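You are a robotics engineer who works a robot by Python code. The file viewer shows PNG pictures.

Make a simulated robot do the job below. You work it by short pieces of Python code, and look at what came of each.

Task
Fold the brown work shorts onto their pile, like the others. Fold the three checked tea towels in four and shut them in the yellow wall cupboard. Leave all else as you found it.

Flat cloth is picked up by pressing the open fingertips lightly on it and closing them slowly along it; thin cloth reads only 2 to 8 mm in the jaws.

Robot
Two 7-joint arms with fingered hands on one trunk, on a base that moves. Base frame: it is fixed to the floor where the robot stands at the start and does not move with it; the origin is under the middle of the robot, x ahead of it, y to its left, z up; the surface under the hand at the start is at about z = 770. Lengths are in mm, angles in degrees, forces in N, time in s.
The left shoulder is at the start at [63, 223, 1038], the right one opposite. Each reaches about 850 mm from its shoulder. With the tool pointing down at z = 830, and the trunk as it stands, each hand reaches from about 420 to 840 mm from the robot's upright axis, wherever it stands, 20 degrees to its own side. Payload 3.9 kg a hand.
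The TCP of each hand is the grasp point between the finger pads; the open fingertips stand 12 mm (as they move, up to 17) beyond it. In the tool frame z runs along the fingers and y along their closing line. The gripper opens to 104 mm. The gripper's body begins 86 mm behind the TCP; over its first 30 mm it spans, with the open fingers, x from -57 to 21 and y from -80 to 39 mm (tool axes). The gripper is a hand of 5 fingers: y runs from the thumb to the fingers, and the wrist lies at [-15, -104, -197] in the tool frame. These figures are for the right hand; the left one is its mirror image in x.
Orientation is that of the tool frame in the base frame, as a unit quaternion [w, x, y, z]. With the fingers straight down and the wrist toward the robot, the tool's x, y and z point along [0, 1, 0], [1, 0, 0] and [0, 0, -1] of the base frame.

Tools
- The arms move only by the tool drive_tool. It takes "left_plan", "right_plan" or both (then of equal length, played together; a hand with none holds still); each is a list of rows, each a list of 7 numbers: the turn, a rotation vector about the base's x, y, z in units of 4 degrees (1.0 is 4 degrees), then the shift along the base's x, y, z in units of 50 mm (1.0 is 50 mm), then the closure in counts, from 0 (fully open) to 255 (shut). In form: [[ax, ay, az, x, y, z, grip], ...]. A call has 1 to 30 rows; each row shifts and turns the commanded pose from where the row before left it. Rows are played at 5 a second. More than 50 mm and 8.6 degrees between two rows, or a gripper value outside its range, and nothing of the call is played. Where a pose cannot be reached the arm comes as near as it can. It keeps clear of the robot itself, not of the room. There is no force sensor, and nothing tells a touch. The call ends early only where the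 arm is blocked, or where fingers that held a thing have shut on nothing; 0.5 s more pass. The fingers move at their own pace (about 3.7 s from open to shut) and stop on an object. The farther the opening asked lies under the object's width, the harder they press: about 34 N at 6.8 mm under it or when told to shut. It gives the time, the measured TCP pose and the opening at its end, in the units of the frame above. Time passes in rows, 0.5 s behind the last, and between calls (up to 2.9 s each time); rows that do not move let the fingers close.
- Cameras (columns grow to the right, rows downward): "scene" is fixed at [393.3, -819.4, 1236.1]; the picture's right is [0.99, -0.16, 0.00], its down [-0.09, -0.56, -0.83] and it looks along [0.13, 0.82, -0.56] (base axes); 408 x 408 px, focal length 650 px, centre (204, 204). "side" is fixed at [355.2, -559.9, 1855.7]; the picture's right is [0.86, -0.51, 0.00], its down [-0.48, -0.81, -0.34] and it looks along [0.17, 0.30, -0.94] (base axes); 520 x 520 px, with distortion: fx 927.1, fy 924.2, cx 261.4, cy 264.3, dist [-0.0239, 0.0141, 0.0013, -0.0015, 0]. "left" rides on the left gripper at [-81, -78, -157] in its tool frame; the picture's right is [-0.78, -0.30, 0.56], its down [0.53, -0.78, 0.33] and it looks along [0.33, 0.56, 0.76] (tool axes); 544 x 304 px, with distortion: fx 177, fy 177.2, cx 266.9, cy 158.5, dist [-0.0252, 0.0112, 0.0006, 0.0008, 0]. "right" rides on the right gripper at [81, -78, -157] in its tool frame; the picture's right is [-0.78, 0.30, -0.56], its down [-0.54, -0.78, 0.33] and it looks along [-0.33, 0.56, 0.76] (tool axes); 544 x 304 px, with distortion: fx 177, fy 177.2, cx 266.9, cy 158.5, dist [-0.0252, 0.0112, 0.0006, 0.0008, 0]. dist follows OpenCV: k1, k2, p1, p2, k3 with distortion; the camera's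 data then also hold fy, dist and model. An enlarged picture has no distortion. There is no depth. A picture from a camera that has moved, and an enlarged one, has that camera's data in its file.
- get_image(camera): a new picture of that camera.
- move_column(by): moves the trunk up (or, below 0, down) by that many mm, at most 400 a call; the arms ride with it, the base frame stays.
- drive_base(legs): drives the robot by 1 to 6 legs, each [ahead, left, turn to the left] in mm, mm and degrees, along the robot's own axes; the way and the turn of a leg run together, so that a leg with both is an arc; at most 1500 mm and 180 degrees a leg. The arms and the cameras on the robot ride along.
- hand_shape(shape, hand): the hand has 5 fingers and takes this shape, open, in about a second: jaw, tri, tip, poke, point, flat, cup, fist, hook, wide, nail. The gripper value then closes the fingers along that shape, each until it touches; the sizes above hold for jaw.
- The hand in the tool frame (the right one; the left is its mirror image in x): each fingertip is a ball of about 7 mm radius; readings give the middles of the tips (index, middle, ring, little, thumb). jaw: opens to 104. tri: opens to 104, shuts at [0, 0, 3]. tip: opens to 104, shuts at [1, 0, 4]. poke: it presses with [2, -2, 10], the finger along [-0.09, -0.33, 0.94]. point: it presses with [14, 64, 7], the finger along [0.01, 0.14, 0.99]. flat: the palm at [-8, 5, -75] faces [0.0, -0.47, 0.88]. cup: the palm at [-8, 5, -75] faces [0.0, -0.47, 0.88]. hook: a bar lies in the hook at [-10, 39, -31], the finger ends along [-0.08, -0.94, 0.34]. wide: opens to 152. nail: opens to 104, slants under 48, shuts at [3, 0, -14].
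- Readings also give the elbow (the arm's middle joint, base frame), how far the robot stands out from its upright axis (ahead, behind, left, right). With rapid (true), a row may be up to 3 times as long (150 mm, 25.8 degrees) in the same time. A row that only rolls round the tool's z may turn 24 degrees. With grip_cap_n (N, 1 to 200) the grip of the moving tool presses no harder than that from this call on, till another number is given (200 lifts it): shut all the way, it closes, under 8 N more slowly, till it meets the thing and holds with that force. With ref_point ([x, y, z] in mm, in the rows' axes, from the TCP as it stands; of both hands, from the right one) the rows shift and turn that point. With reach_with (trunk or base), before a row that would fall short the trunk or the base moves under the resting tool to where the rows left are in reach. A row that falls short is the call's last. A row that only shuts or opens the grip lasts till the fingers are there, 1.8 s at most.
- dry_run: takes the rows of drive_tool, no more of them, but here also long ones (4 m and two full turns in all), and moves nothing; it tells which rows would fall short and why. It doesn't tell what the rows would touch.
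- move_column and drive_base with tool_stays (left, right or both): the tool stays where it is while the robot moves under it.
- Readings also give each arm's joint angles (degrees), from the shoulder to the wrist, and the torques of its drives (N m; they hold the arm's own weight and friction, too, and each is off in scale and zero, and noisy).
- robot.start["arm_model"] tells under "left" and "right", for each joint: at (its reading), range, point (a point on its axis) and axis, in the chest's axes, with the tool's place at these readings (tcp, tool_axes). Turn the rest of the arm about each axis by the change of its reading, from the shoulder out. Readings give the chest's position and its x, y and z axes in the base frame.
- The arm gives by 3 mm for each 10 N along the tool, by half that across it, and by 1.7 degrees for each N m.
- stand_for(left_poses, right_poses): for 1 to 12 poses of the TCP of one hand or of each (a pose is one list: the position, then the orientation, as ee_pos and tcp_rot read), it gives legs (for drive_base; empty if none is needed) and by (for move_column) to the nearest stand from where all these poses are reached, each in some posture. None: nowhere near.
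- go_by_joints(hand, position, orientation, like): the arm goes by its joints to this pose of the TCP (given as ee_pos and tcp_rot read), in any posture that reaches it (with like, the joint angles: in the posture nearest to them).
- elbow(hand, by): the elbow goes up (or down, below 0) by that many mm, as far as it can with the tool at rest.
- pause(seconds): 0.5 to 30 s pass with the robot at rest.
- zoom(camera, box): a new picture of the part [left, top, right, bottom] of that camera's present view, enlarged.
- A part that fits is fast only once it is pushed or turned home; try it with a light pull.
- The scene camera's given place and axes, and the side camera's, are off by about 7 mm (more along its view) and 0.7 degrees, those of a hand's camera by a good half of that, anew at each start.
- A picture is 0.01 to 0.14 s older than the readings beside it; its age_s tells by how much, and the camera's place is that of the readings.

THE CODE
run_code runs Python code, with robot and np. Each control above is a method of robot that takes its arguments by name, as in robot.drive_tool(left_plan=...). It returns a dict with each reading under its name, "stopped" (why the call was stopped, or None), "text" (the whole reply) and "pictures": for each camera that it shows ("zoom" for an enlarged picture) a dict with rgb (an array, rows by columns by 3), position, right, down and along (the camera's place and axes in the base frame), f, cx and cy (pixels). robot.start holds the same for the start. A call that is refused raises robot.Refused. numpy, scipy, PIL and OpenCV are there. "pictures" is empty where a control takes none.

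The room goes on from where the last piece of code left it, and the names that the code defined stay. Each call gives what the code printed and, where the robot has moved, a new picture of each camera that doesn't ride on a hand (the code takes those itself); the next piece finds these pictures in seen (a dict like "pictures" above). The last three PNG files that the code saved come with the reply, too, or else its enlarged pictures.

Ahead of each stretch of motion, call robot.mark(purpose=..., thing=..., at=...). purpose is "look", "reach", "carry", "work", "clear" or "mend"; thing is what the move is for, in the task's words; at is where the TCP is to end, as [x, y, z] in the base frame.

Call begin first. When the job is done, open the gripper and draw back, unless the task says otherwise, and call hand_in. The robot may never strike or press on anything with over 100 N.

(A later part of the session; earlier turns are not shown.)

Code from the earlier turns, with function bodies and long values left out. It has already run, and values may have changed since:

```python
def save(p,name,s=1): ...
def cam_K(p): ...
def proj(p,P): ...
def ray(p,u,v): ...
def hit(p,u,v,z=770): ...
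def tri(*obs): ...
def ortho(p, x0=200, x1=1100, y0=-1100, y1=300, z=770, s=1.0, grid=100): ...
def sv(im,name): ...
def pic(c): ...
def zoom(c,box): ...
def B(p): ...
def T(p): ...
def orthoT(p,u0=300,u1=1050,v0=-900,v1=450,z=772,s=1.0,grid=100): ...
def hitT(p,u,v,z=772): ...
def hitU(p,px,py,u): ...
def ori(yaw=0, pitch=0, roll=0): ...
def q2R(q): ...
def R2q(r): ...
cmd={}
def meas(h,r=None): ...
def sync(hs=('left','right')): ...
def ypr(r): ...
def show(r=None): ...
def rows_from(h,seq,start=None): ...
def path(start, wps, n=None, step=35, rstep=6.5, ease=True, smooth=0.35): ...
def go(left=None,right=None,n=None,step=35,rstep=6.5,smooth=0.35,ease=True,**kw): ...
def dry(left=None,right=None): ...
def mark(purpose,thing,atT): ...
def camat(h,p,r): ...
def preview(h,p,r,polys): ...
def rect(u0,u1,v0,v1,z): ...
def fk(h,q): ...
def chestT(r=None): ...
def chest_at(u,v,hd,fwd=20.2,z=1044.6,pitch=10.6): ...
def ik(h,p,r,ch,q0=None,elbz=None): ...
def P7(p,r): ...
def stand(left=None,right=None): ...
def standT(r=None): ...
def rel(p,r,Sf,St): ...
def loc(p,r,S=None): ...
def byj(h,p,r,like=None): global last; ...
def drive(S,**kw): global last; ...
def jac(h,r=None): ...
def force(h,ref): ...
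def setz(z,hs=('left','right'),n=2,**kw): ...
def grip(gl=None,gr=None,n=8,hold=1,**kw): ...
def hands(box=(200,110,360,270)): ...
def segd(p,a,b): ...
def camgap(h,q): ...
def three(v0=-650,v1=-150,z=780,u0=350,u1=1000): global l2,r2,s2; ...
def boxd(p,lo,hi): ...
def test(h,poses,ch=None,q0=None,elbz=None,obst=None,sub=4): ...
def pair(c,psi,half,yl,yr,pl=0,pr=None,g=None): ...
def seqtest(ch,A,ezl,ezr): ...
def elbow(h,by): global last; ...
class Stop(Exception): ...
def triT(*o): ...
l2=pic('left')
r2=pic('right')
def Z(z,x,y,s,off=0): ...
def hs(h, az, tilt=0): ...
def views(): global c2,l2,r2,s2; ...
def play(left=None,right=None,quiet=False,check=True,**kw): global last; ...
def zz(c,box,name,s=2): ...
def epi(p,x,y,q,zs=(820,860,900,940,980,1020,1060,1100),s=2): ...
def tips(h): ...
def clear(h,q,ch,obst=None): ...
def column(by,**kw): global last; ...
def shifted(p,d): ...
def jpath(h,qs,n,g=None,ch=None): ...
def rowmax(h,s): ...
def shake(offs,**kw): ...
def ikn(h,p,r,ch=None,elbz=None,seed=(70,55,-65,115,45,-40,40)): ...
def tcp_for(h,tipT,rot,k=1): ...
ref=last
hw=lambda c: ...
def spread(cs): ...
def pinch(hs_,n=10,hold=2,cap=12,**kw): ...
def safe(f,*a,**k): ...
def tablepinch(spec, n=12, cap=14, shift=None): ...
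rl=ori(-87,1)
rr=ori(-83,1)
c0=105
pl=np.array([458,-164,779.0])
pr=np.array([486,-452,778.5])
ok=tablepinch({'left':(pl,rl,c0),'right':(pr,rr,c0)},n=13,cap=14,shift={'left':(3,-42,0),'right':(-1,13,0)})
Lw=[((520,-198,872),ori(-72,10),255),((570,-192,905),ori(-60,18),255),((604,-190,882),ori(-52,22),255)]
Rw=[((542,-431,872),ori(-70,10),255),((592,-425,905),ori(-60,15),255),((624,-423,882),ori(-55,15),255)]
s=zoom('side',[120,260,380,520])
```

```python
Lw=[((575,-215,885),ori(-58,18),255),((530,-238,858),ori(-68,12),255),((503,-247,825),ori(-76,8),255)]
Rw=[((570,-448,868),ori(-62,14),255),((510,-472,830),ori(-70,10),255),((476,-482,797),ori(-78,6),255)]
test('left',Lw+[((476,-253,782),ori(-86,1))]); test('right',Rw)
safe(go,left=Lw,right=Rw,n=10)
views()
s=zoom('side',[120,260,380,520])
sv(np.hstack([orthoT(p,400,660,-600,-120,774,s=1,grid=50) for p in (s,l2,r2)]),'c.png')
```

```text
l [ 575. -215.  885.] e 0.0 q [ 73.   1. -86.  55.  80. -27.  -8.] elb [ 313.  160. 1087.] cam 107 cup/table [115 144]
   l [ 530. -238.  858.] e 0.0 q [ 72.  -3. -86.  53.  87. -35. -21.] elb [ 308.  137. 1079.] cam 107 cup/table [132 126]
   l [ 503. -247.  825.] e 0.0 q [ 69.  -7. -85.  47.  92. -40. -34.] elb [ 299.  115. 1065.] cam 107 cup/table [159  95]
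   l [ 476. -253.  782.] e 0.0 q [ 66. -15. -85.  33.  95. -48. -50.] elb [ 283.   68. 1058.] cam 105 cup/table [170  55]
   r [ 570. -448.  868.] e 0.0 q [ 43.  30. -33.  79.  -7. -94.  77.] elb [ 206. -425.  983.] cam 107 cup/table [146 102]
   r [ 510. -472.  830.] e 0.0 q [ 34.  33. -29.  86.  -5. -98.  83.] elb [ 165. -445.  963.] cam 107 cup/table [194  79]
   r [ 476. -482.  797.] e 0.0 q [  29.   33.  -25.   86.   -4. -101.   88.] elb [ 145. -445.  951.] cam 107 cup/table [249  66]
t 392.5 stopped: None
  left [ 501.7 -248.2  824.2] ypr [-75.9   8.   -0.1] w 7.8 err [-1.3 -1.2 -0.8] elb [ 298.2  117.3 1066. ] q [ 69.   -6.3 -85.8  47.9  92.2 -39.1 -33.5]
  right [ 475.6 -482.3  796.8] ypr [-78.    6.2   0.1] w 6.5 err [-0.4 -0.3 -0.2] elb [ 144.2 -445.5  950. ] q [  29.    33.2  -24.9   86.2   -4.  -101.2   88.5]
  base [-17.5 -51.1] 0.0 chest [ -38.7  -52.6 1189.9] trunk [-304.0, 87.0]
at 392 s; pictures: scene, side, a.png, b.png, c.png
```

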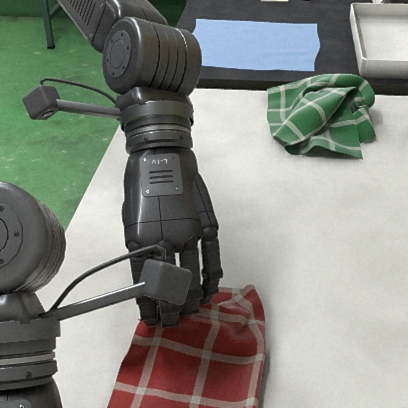

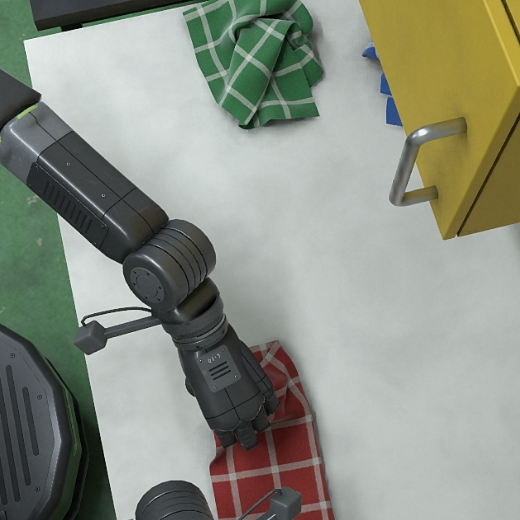

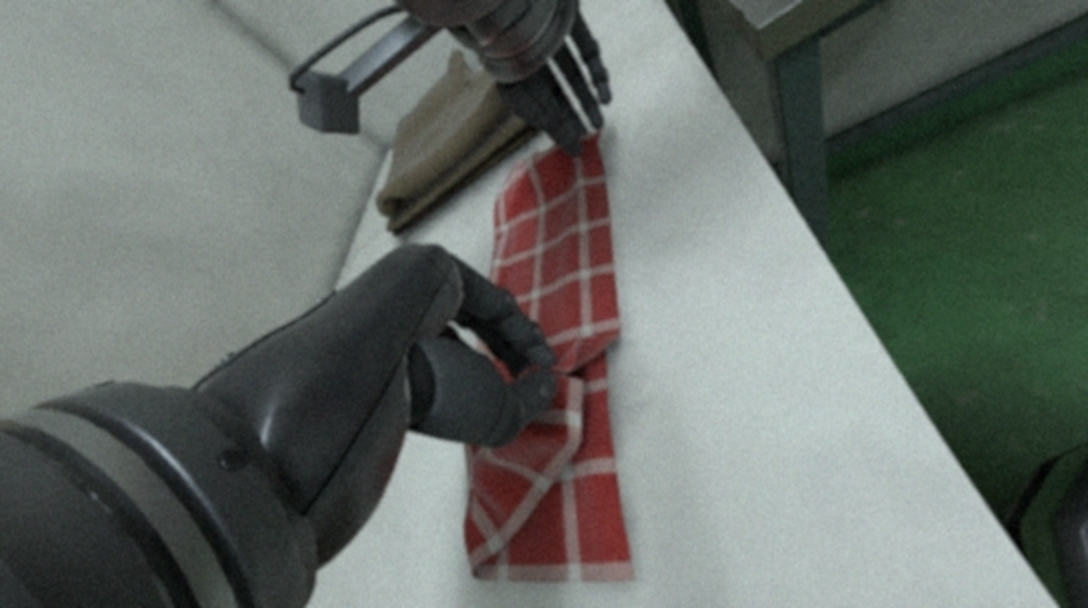

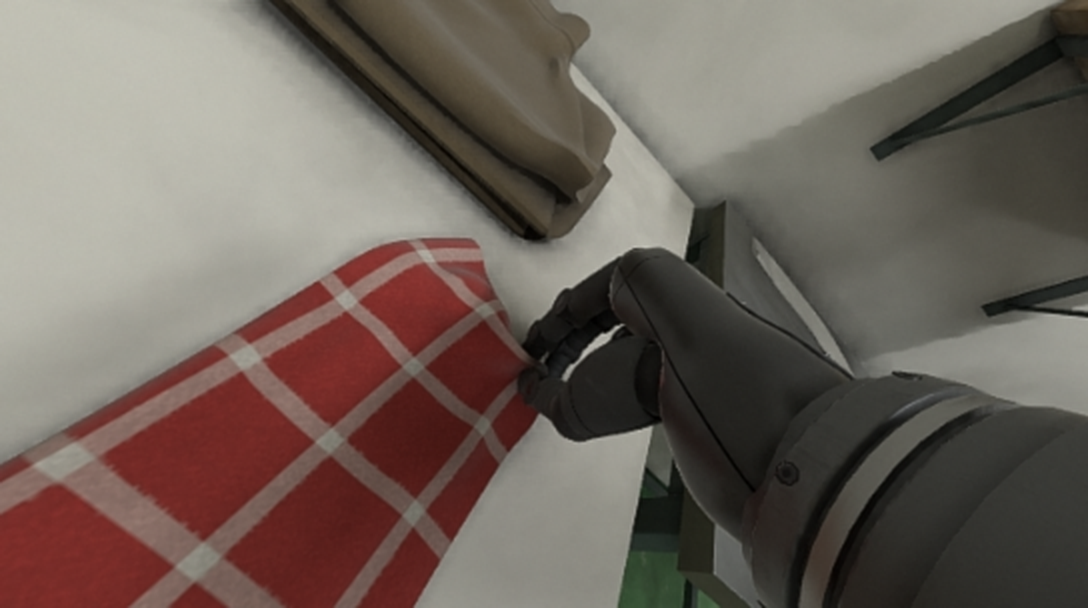

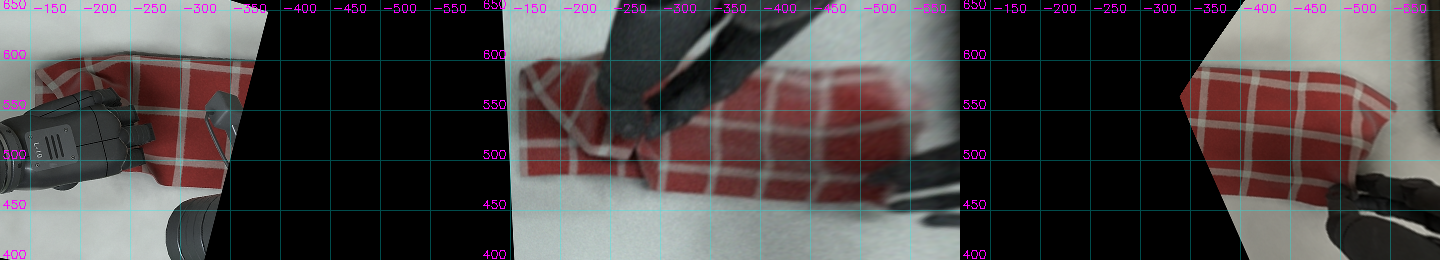

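```python
rl=ori(-89,2); yl=rl.apply([0,1,0]); yl[2]=0
a=np.array([498,-238,782.6])
L=path(cmd['left'],[((499,-240,800),ori(-86,4),255),(a,rl,255)],5,smooth=0.1)
for i in range(1,15):
    c=max(255-13*i,80); L.append((a-yl*(hw(c)-hw(255))*0.95,rl,c))
L+=path(L[-1],[(L[-1][0]+[0,5,30],None,80)],3)
safe(play,left=L)
views()
s=zoom('side',[120,260,380,520])
sv(np.hstack([orthoT(p,400,660,-600,-120,774,s=1,grid=50) for p in (s,l2,r2)]),'c.png')
zz('left',[200,100,380,300],'b.png',2)
```

```text
t 397.3 stopped: None
  left [ 496.5 -199.2  812.3] ypr [-88.9   1.9  -0.4] w 70.5 err [-0.9 -0.3 -0.3] elb [ 301.   125.4 1068. ] q [ 69.5  -4.9 -83.4  43.7  99.3 -52.3 -52.7]
  right [ 475.6 -482.1  796.9] ypr [-77.9   6.2  -0. ] w 6.5 err [-0.4 -0.1 -0.1] elb [ 144.2 -445.5  950. ] q [  29.    33.2  -25.    86.2   -4.  -101.2   88.4]
  base [-17.5 -51.1] 0.0 chest [ -38.5  -52.1 1189.5] trunk [-304.0, 87.0]
at 397 s; pictures: scene, side, a.png, c.png, b.png
```

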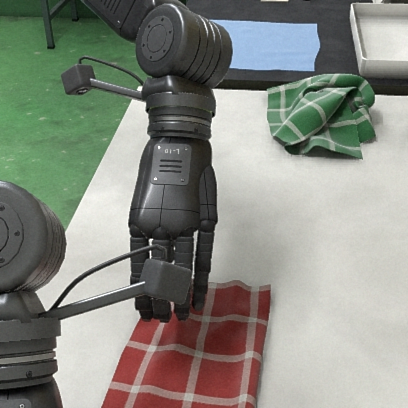

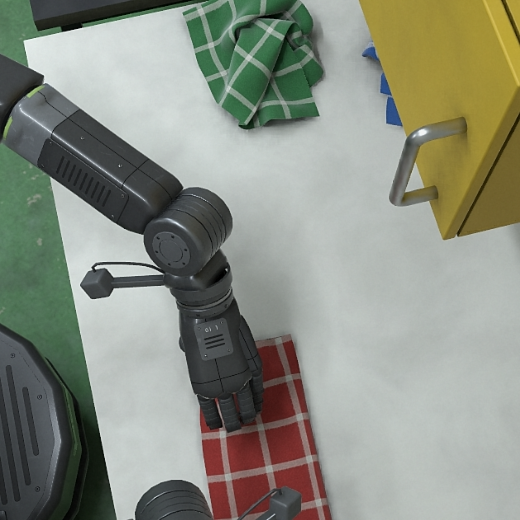

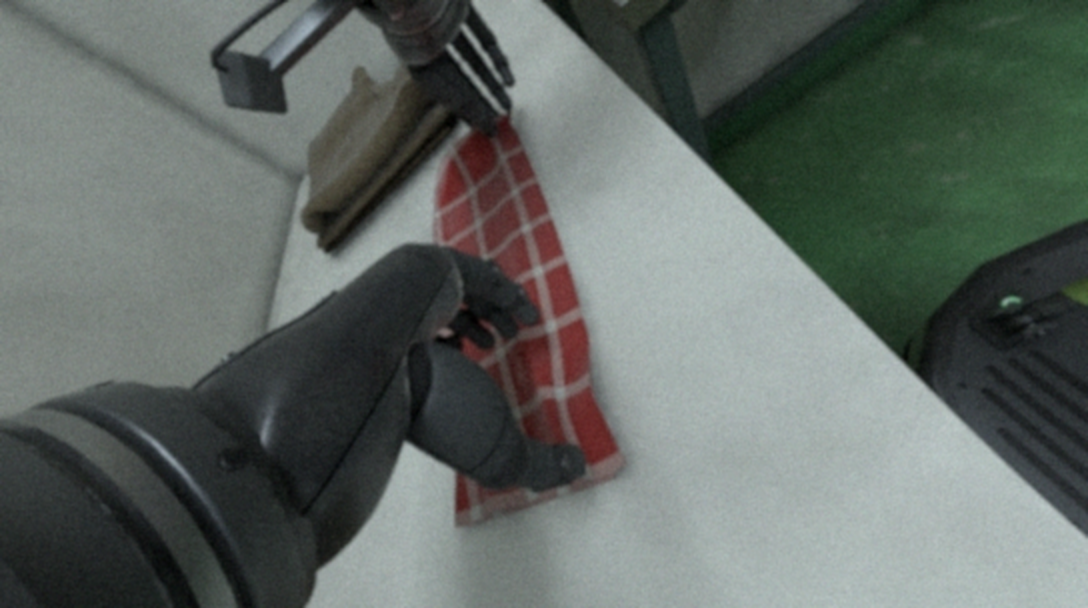

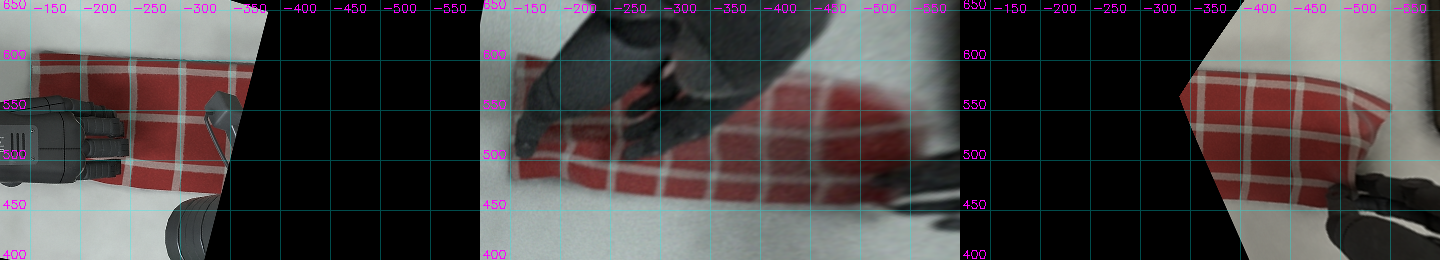

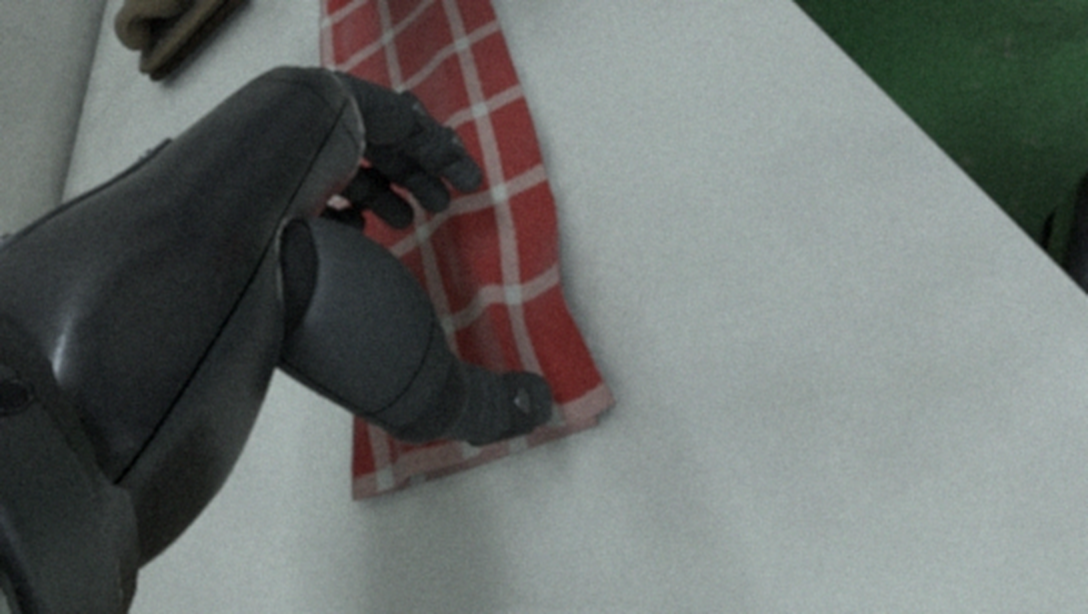

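```python
rr=ori(-90,0.3); yr=rr.apply([0,1,0]); yr[2]=0
b=np.array([475,-484,781.5])
R=path(cmd['right'],[(b,rr,255)],3,smooth=0.1)
for i in range(1,13):
    c=max(255-13*i,110); R.append((b+yr*(hw(c)-hw(255))*1.0,rr,c))
R+=path(R[-1],[(R[-1][0]+[0,0,25],None,110),((490,-490,860),ori(-50,3),110)],7)
mark('clear','red tea towel',(490,-490,860))
safe(play,right=R)
views()
s=zoom('side',[120,260,380,520])
sv(np.hstack([orthoT(p,400,660,-600,-120,774,s=1,grid=50) for p in (s,l2,r2)]),'c.png')
zz('right',[150,100,330,300],'a.png',2)
```

```text
t 402.3 stopped: None
  left [ 496.5 -199.8  811.9] ypr [-89.    1.9  -0.4] w 71.0 err [-0.9 -0.8 -0.7] elb [ 300.1  125.1 1068. ] q [ 69.3  -5.  -83.4  43.3  99.4 -52.3 -53.1]
  right [ 490.6 -490.6  859.9] ypr [-50.2   3.   -0.2] w 58.5 err [ 0.6 -0.6 -0.1] elb [ 122.8 -497.5  985. ] q [ 28.2  44.6 -20.9  96.8  13.2 -90.   65.3]
  base [-17.5 -51.1] 0.0 chest [ -38.7  -52.6 1190.2] trunk [-304.0, 87.0]
at 402 s; pictures: scene, side, b.png, c.png, a.png
```

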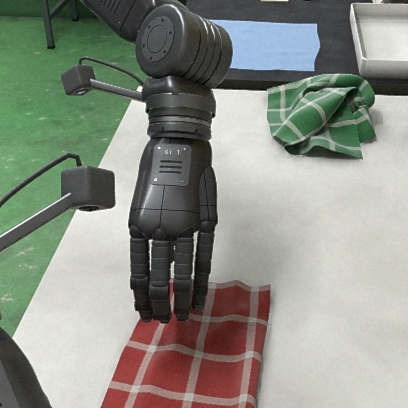

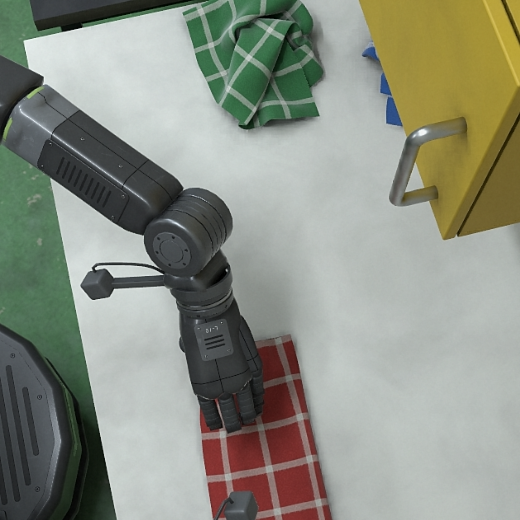

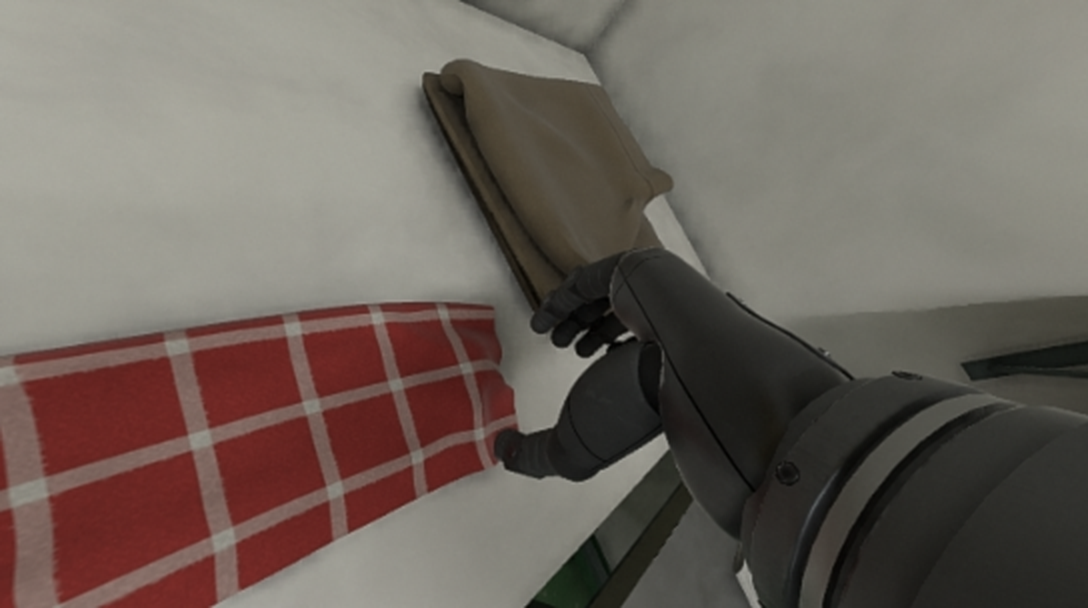

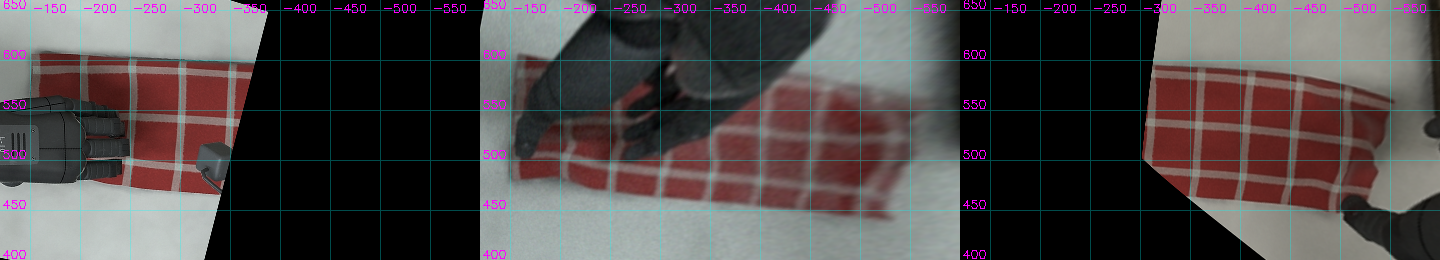

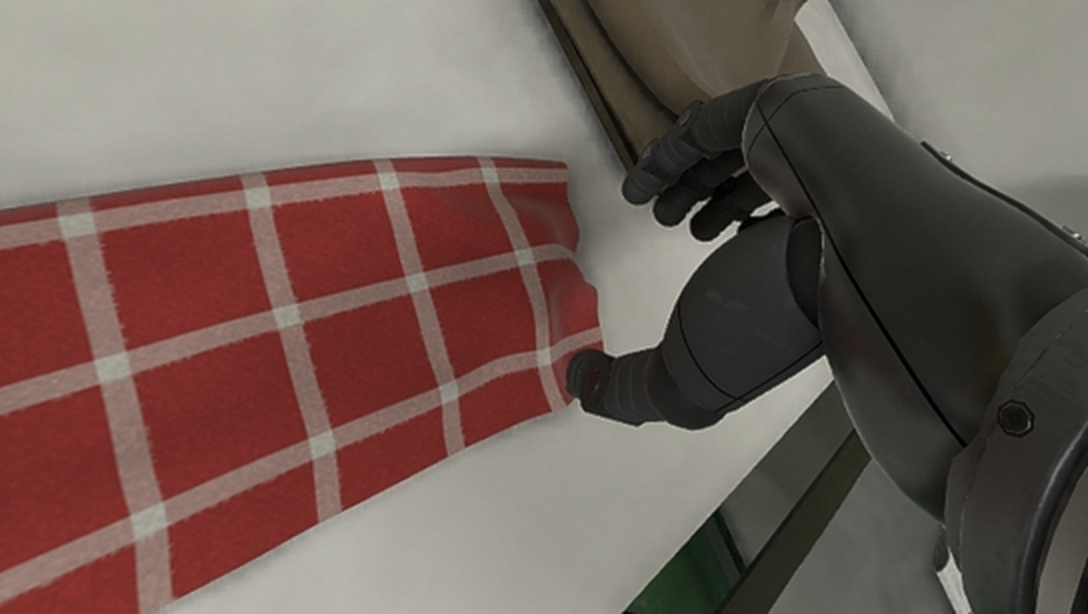

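```python
zs=zz('side',[170,0,340,150],'a.png',2); zc=zz('scene',[255,60,390,175],'b.png',2)
sv(orthoT(zs,560,790,100,360,778,s=3,grid=20),'c.png')
```

```text
at 402 s; pictures: a.png, b.png, c.png
```

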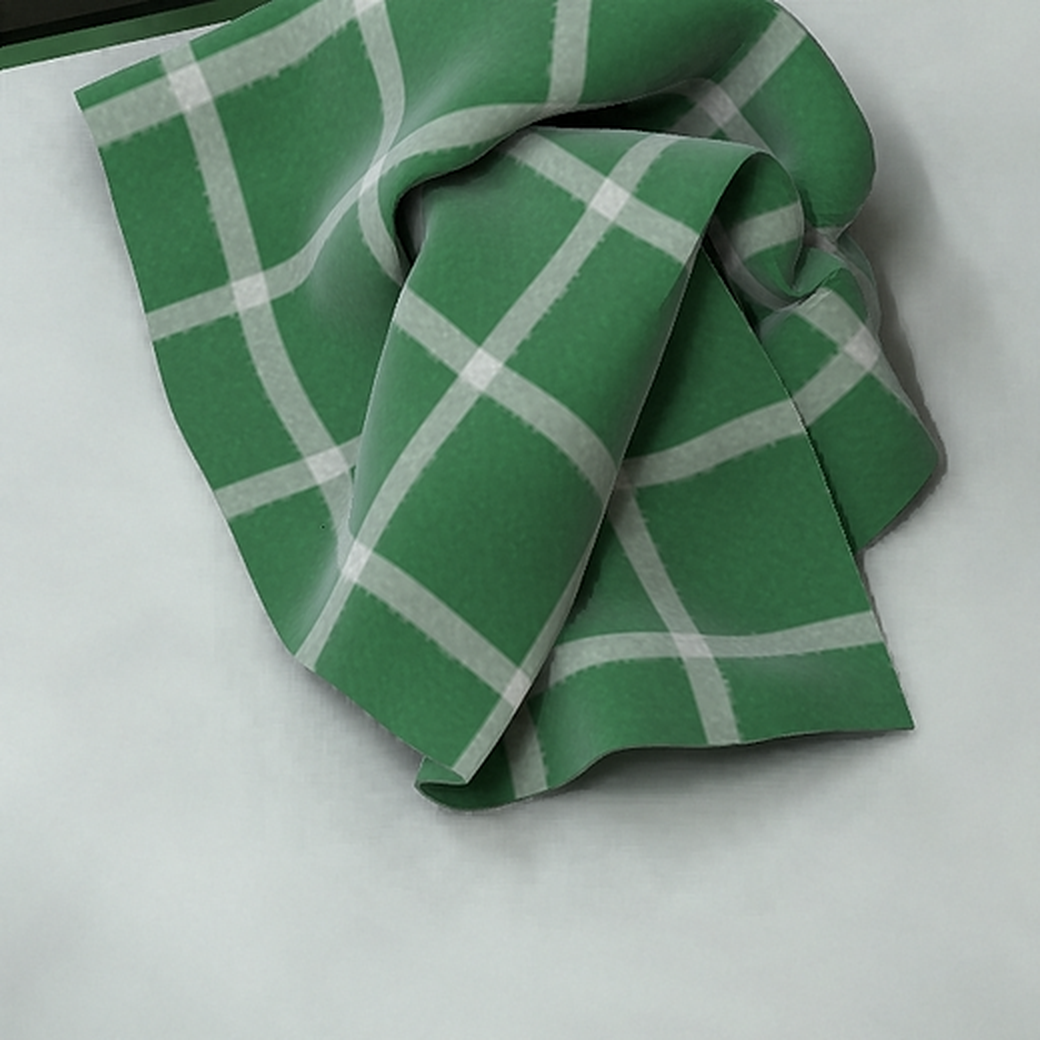

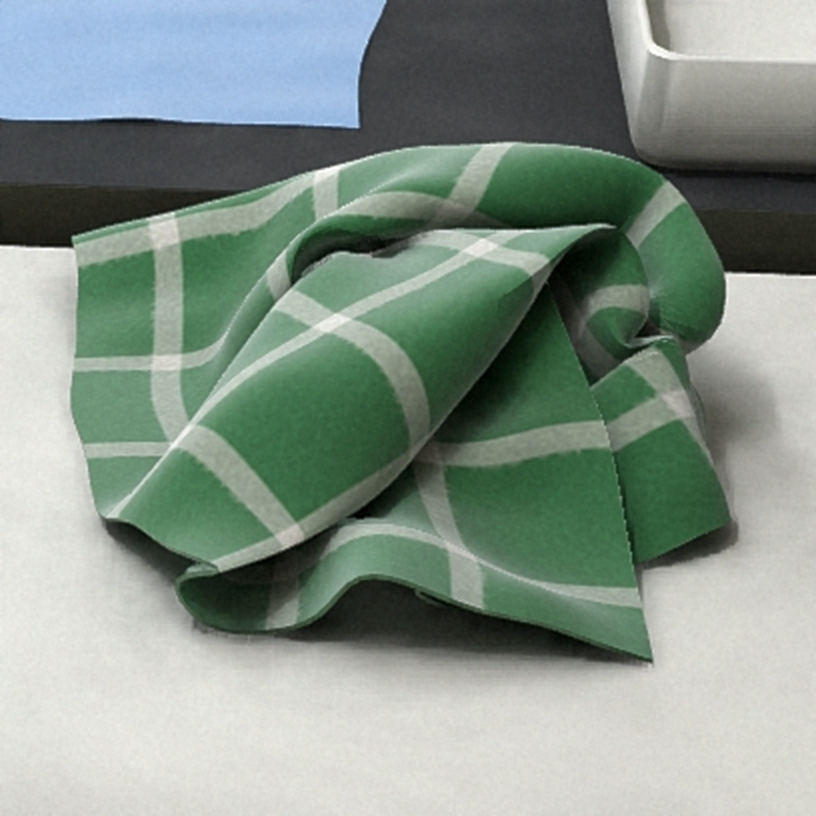

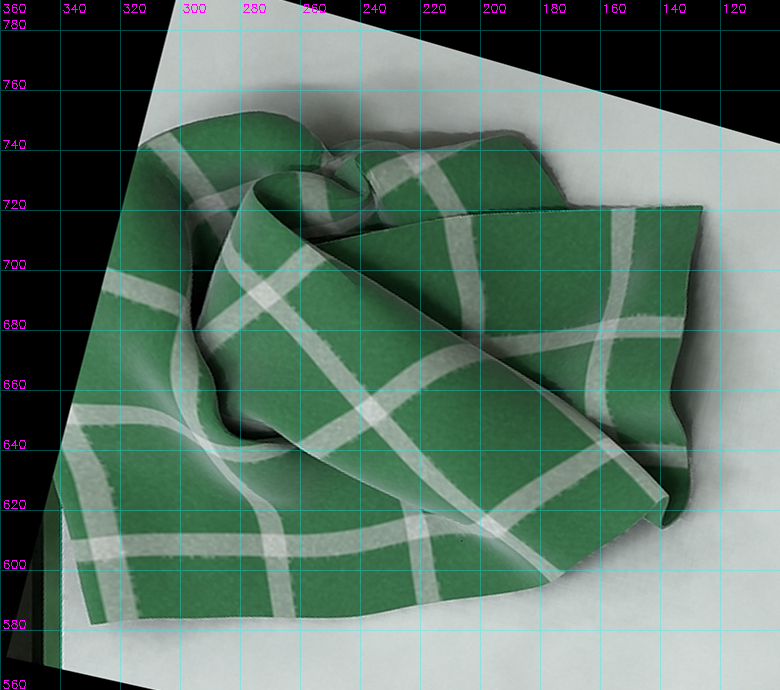

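```python
zc2=zz('scene',[305,120,373,170],'b.png',2); zs2=zz('side',[245,60,332,135],'a.png',2)
for n,a,b in (('A',(76,92),(73,235)),('B',(913,728),(652,660)),('wave',(622,748),(370,577)),('hem',(942,468),(731,524)),('S',(417,783),(180,580)),('x1',(690,650),(462,552)),('x2',(250,292),(168,362)),('x3',(187,85),(163,235)),('x4',(325,465),(180,447))):
    print(n,triT((zs,a[0]/2,a[1]/2),(zc,b[0]/2,b[1]/2)))
print([np.round(hitT(zc,x/2,y/2,774)) for x,y in ((417,592),(440,603),(465,606),(635,565))])
```

```text
A (array([586. , 323.3, 787.6]), [4.2, 4.2])
B (array([726.7, 126.6, 777.2]), [4.9, 4.9])
wave (array([661.5, 129.2, 793.2]), [4.3, 4.3])
hem (array([749. , 183.5, 783.5]), [5.0, 5.0])
S (array([618.2, 136.1, 785.7]), [4.4, 4.4])
x1 (array([683. , 150.5, 789.5]), [5.0, 5.0])
x2 (array([613.2, 269.9, 776.7]), [4.7, 4.7])
x3 (array([610.2, 315.5, 792.4]), [4.4, 4.4])
x4 (array([618.1, 222.8, 776.2]), [3.8, 3.8])
[array([679., 159., 774.]), array([685., 155., 774.]), array([691., 154., 774.]), array([732., 179., 774.])]
at 402 s; pictures: b.png, a.png
```

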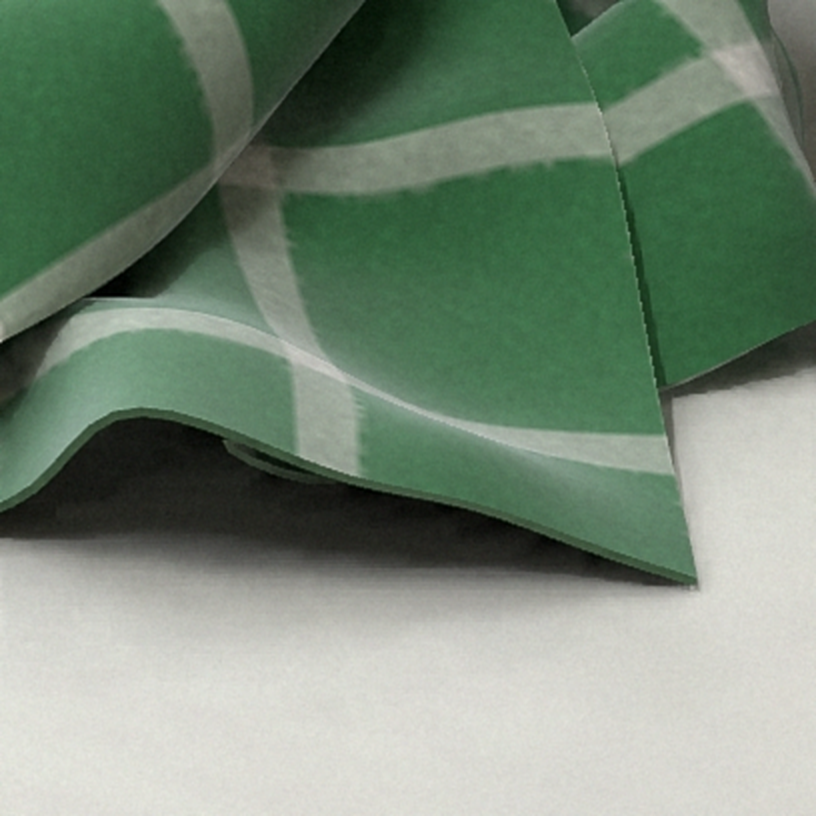

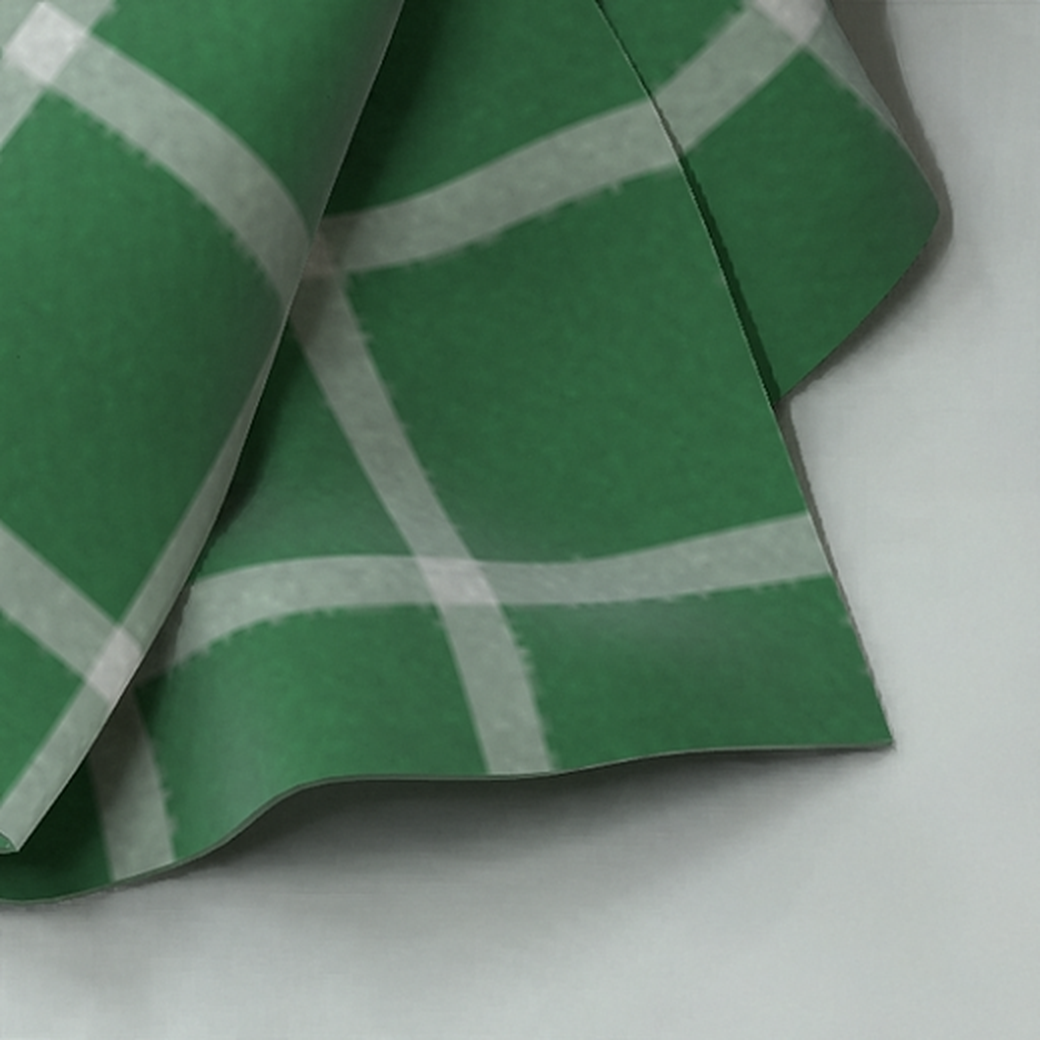

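```python
CH=lambda u,v,hd=0: chest_at(u,v,hd,fwd=-21.5,z=1189.5,pitch=1.7)
for S in ((100,100),(80,120)):
    print(S); ch=CH(*S)
    test('left',[((560,230,860),ori(-70,5)),((596,275,810),ori(-85,1)),((596,275,780),ori(-85,1)),((596,248,782),ori(-85,1)),((560,220,900),ori(-80,5))],ch=ch)
    test('right',[((560,-50,880),ori(0,5)),((678,141,820),ori(0,1)),((678,141,780),ori(0,1)),((705,141,782),ori(0,1)),((620,40,880),ori(-30,5))],ch=ch)
```

```text
(100, 100)
   l [560. 230. 860.] e 0.0 q [ 68.  50. -83.  99.  93. -43. -30.] elb [ 325.  563. 1099.] cam 106 cup/table [92 97]
   l [596. 275. 810.] e 0.0 q [ 65.  42. -79.  76. 107. -57. -65.] elb [ 347.  532. 1076.] cam 96 cup/table [175  57]
   l [596. 275. 780.] e 0.0 q [ 62.  41. -80.  72. 108. -55. -69.] elb [ 347.  523. 1062.] cam 96 cup/table [199  35]
   l [596. 248. 782.] e 0.0 q [ 63.  38. -81.  73. 106. -54. -65.] elb [ 355.  512. 1061.] cam 97 cup/table [195  40]
   l [560. 220. 900.] e 0.0 q [ 71.  48. -79.  97. 102. -52. -41.] elb [ 339.  554. 1109.] cam 100 cup/table [142  79]
   r [560. -50. 880.] e 0.0 q [ 31.  33. -41. 120.  15. -89.  49.] elb [ 270. -288.  951.] cam 107 cup/table [110 130]
   r [678. 141. 820.] e 0.0 q [ 49.  -2. -52.  68.   6. -75.  50.] elb [365. -94. 976.] cam 107 cup/table [122  93]
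   r [678. 141. 780.] e 0.0 q [ 47.  -3. -53.  63.   4. -69.  52.] elb [357. -89. 967.] cam 107 cup/table [126  53]
   r [705. 141. 782.] e 0.0 q [ 51.  -5. -52.  54.   6. -65.  50.] elb [370. -75. 985.] cam 107 cup/table [120  53]
   r [620.  40. 880.] e 0.0 q [  42.    5.  -47.   94.   -8. -106.   69.] elb [ 340. -135.  948.] cam 107 cup/table [124  79]
(80, 120)
   l [560. 230. 860.] e 0.0 q [ 69.  45. -83.  95.  93. -44. -30.] elb [ 324.  564. 1095.] cam 106 cup/table [105  97]
   l [596. 275. 810.] e 0.0 q [ 66.  37. -79.  71. 107. -58. -66.] elb [ 344.  528. 1072.] cam 95 cup/table [175  57]
   l [596. 275. 780.] e 0.0 q [ 63.  36. -79.  67. 107. -56. -69.] elb [ 343.  519. 1058.] cam 95 cup/table [199  35]
   l [596. 248. 782.] e 0.0 q [ 64.  33. -80.  67. 106. -55. -66.] elb [ 351.  507. 1057.] cam 96 cup/table [195  40]
   l [560. 220. 900.] e 0.0 q [ 72.  43. -79.  92. 102. -53. -41.] elb [ 337.  553. 1105.] cam 100 cup/table [142  79]
   r [560. -50. 880.] e 0.0 q [ 32.  34. -39. 117.  18. -85.  46.] elb [ 251. -276.  958.] cam 107 cup/table [122 139]
   r [678. 141. 820.] e 0.0 q [ 50.  -1. -50.  65.   8. -73.  48.] elb [351. -81. 982.] cam 107 cup/table [122  93]
   r [678. 141. 780.] e 0.0 q [ 48.  -2. -51.  60.   6. -67.  49.] elb [344. -75. 974.] cam 107 cup/table [126  53]
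   r [705. 141. 782.] e 0.0 q [ 52.  -5. -50.  50.   8. -62.  47.] elb [358. -59. 994.] cam 107 cup/table [120  53]
   r [620.  40. 880.] e 0.0 q [  43.    7.  -46.   92.   -7. -103.   67.] elb [ 325. -126.  954.] cam 107 cup/table [124  79]
at 402 s; pictures: none, as the robot has not moved
```

```python
mark('reach','green tea towel',(678,141,830))
go(left=[((490,-170,860),ori(-80,5),100)],right=[((480,-440,880),ori(-25,5),85)],n=5,quiet=True)
drive((100,100,0))
go(left=[((590,150,885),ori(-78,4),100),((592,268,860),ori(-84,1),100),((594,274,835),ori(-85,1),100)],
   right=[((590,-100,890),ori(-5,4),85),((665,110,870),ori(0,1),85),((676,138,838),ori(0,1),85)],n=18)
a,b=hands((150,70,360,280))
sv(np.hstack([orthoT(a,540,700,180,360,776,s=3,grid=20),orthoT(b,600,760,80,260,778,s=3,grid=20)]),'c.png')
save(b,'b.png',2)
```

```text
t 406.0 stopped: None
  left [606.4 -18.6 859.6] ypr [-80.1   5.    0. ] w 63.2 err [0. 0. 0.] elb [ 426.8  353.2 1084. ] q [ 72.5   8.1 -85.2  66.7  91.7 -46.  -30.4]
  right [ 597.8 -287.7  879.7] ypr [-25.2   5.2   0. ] w 66.8 err [0. 0. 0.] elb [ 211.8 -369.8  998. ] q [ 22.7  50.8 -20.2 108.1  23.2 -78.9  51.6]
  base [103.6 107.1] 0.0 chest [  79.1  100.8 1190.2] trunk [-305.0, 87.0]
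t 410.7 stopped: None
  left [594.8 274.7 835.3] ypr [-85.    1.3  -0.1] w 63.2 err [0.8 0.7 0.3] elb [ 345.   538.8 1085. ] q [ 66.   43.8 -77.8  79.7 106.5 -58.8 -61.8]
  right [676.1 138.5 838.3] ypr [-0.   1.2 -0.3] w 66.8 err [0.1 0.5 0.3] elb [366.3 -97.2 976. ] q [ 48.8  -1.3 -50.6  72.2   6.  -79.1  49. ]
  base [103.5 107.1] 0.0 chest [  79.8  104.7 1190. ] trunk [-305.0, 87.0]
at 411 s; pictures: scene, side, h.png, c.png, b.png
```

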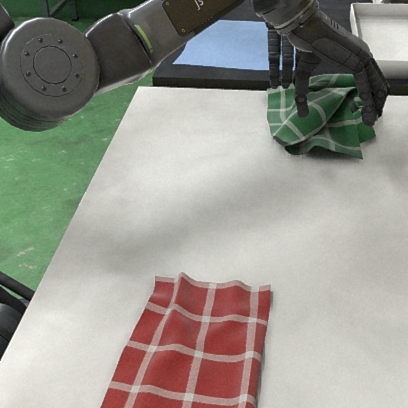

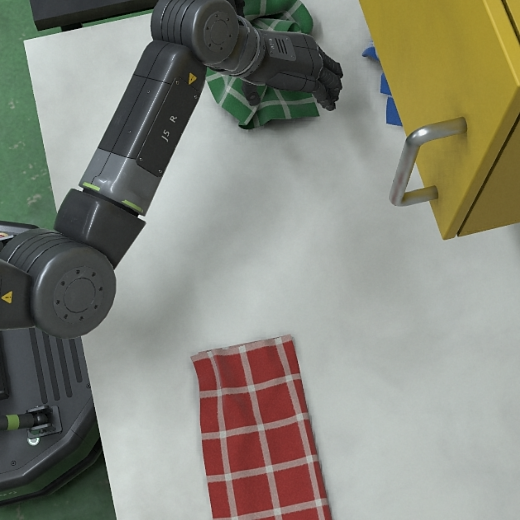

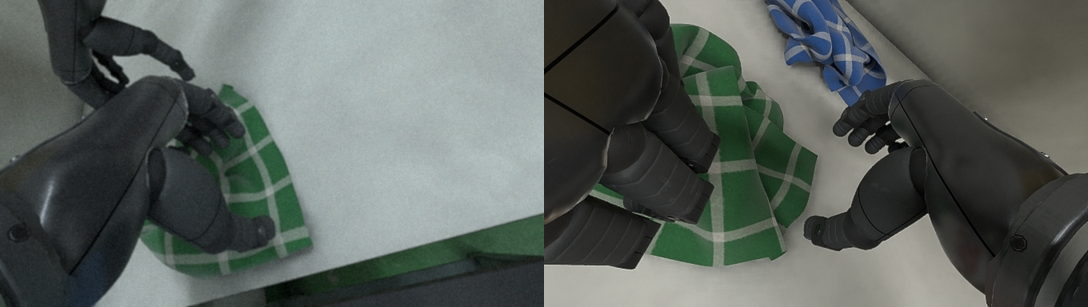

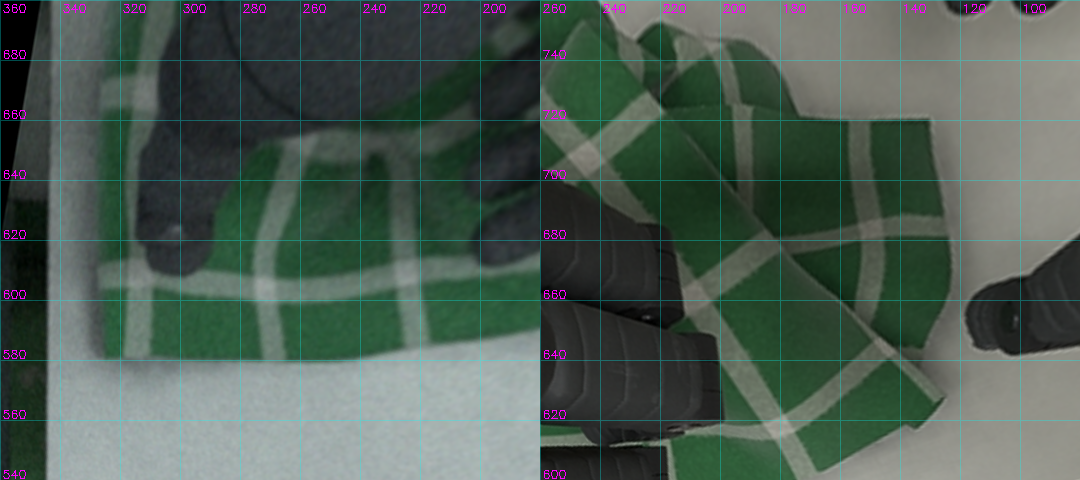

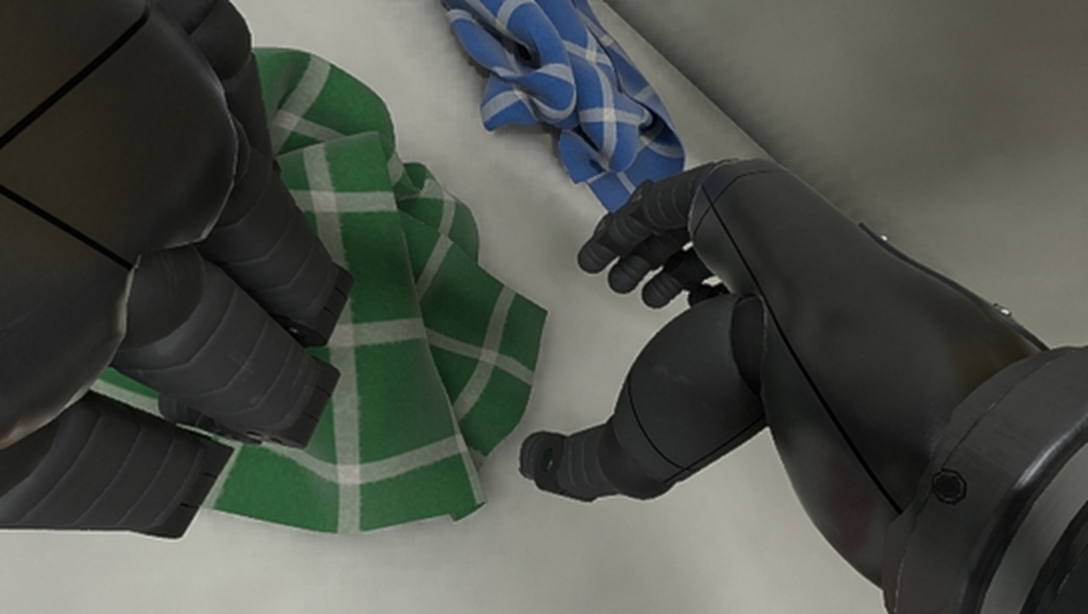

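```python
rl=ori(-86,1); rr=ori(4,0.8)
pl=np.array([595,277,779.0]); pr=np.array([680,142,778.7])
mark('reach','green tea towel',pr)
go(left=[(pl+[0,0,25],rl,105),(pl,rl,105)],right=[(pr+[0,0,28],rr,132),(pr,rr,132)],n=6,smooth=0.1)
print(force('left',ref)[:3],force('right',ref)[:3]); print(tips('left'),tips('right'))
a,b=hands((180,90,340,270))
c=zz('scene',[250,50,400,175],'a.png',2)
```

```text
t 412.4 stopped: None
  left [596.2 276.7 783.7] ypr [-86.    1.1  -0.1] w 61.2 err [ 1.2 -0.3  4.7] elb [ 347.3  523.9 1063. ] q [ 62.   40.4 -78.9  72.2 107.7 -56.4 -69.4]
  right [680.6 142.6 782.7] ypr [ 3.9  1.  -0.1] w 49.0 err [0.6 0.6 4. ] elb [359.2 -94.1 969. ] q [ 47.2  -1.7 -53.1  63.5   7.  -67.6  47.4]
  base [103.5 107.1] 0.0 chest [  77.5  104.2 1190.2] trunk [-305.0, 87.0]
[-2.  -1.8  6.5] [-1.6 -7.4  1.7]
[[593.2 238.5 780.4]
 [610.  239.5 780.4]
 [625.5 240.  783.6]
 [640.6 244.6 795. ]
 [594.4 315.2 779.2]] [[712.1 150.9 779. ]
 [713.  133.8 779.3]
 [715.8 116.9 782.7]
 [718.7 102.1 794.7]
 [649.1 140.7 779.7]]
at 412 s; pictures: scene, side, h.png, a.png
```

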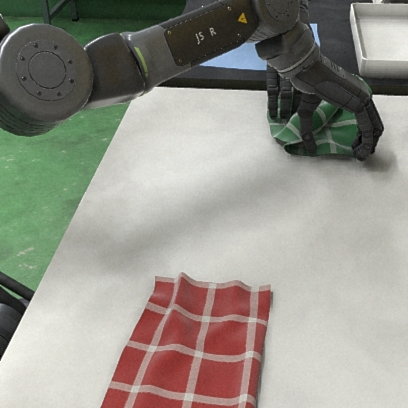

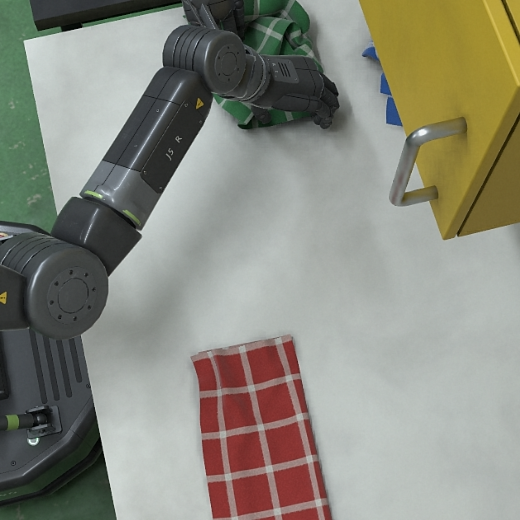

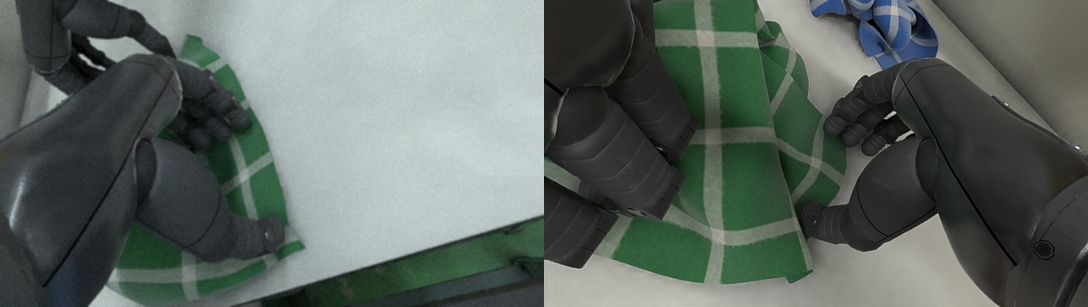

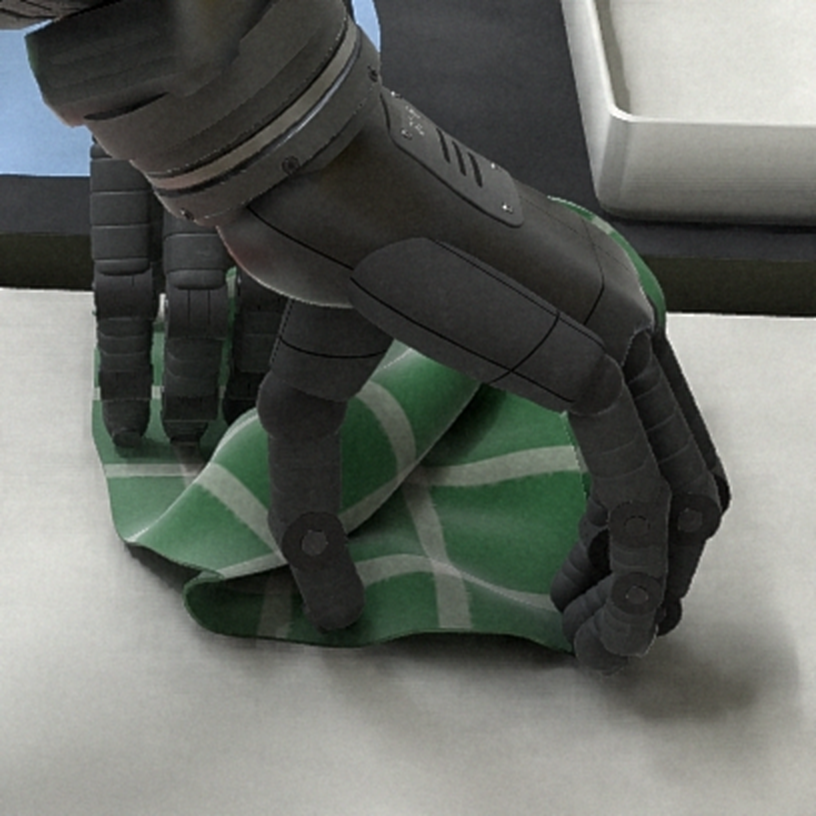

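```python
rr=ori(4,1.8); rl=ori(-86,0.7)
mark('work','green tea towel',(690,120,830))
ok=tablepinch({'left':(pl,rl,105),'right':(pr-[0,0,0.3],rr,132)},n=13,cap=14,shift={'left':(1,-12,0),'right':(18,1,0)})
if ok:
    a,b=cmd['left'][0],cmd['right'][0]
    safe(go,left=[(a+[-10,5,40],None,255)],right=[(b+[-5,-30,40],None,255)],n=5)
a,b=hands((120,40,380,290))
c=zz('scene',[230,40,408,200],'a.png',2)
```

```text
t 416.2 stopped: None
  left [595.9 265.  782.7] ypr [-86.    1.1  -0.1] w 10.5 err [-0.1  0.  -0.3] elb [ 349.7  519.3 1061. ] q [ 62.   39.6 -79.1  73.2 106.5 -55.7 -67.4]
  right [697.9 144.7 782.9] ypr [ 4.   1.9 -0. ] w 7.8 err [-0.1  1.7  0.5] elb [375.3 -95.7 987. ] q [ 51.7  -1.2 -58.7  59.   11.3 -64.1  50.6]
  base [103.5 107.1] 0.0 chest [  79.5  104.7 1189.8] trunk [-305.0, 87.0]
t 417.7 stopped: None
  left [586.  270.9 823.4] ypr [-85.8   1.   -0.1] w 7.0 err [0.  0.9 0.4] elb [ 343.6  540.5 1084. ] q [ 65.9  44.1 -80.   80.8 106.9 -56.9 -62.4]
  right [694.  113.6 822.8] ypr [ 3.9  1.9 -0. ] w 5.8 err [1.  0.6 0.4] elb [ 377.  -130.6  988. ] q [ 51.9   4.8 -56.3  70.5  14.2 -71.3  48.3]
  base [103.5 107.1] 0.0 chest [  79.8  104.6 1189.5] trunk [-305.0, 87.0]
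at 418 s; pictures: scene, side, h.png, a.png
```

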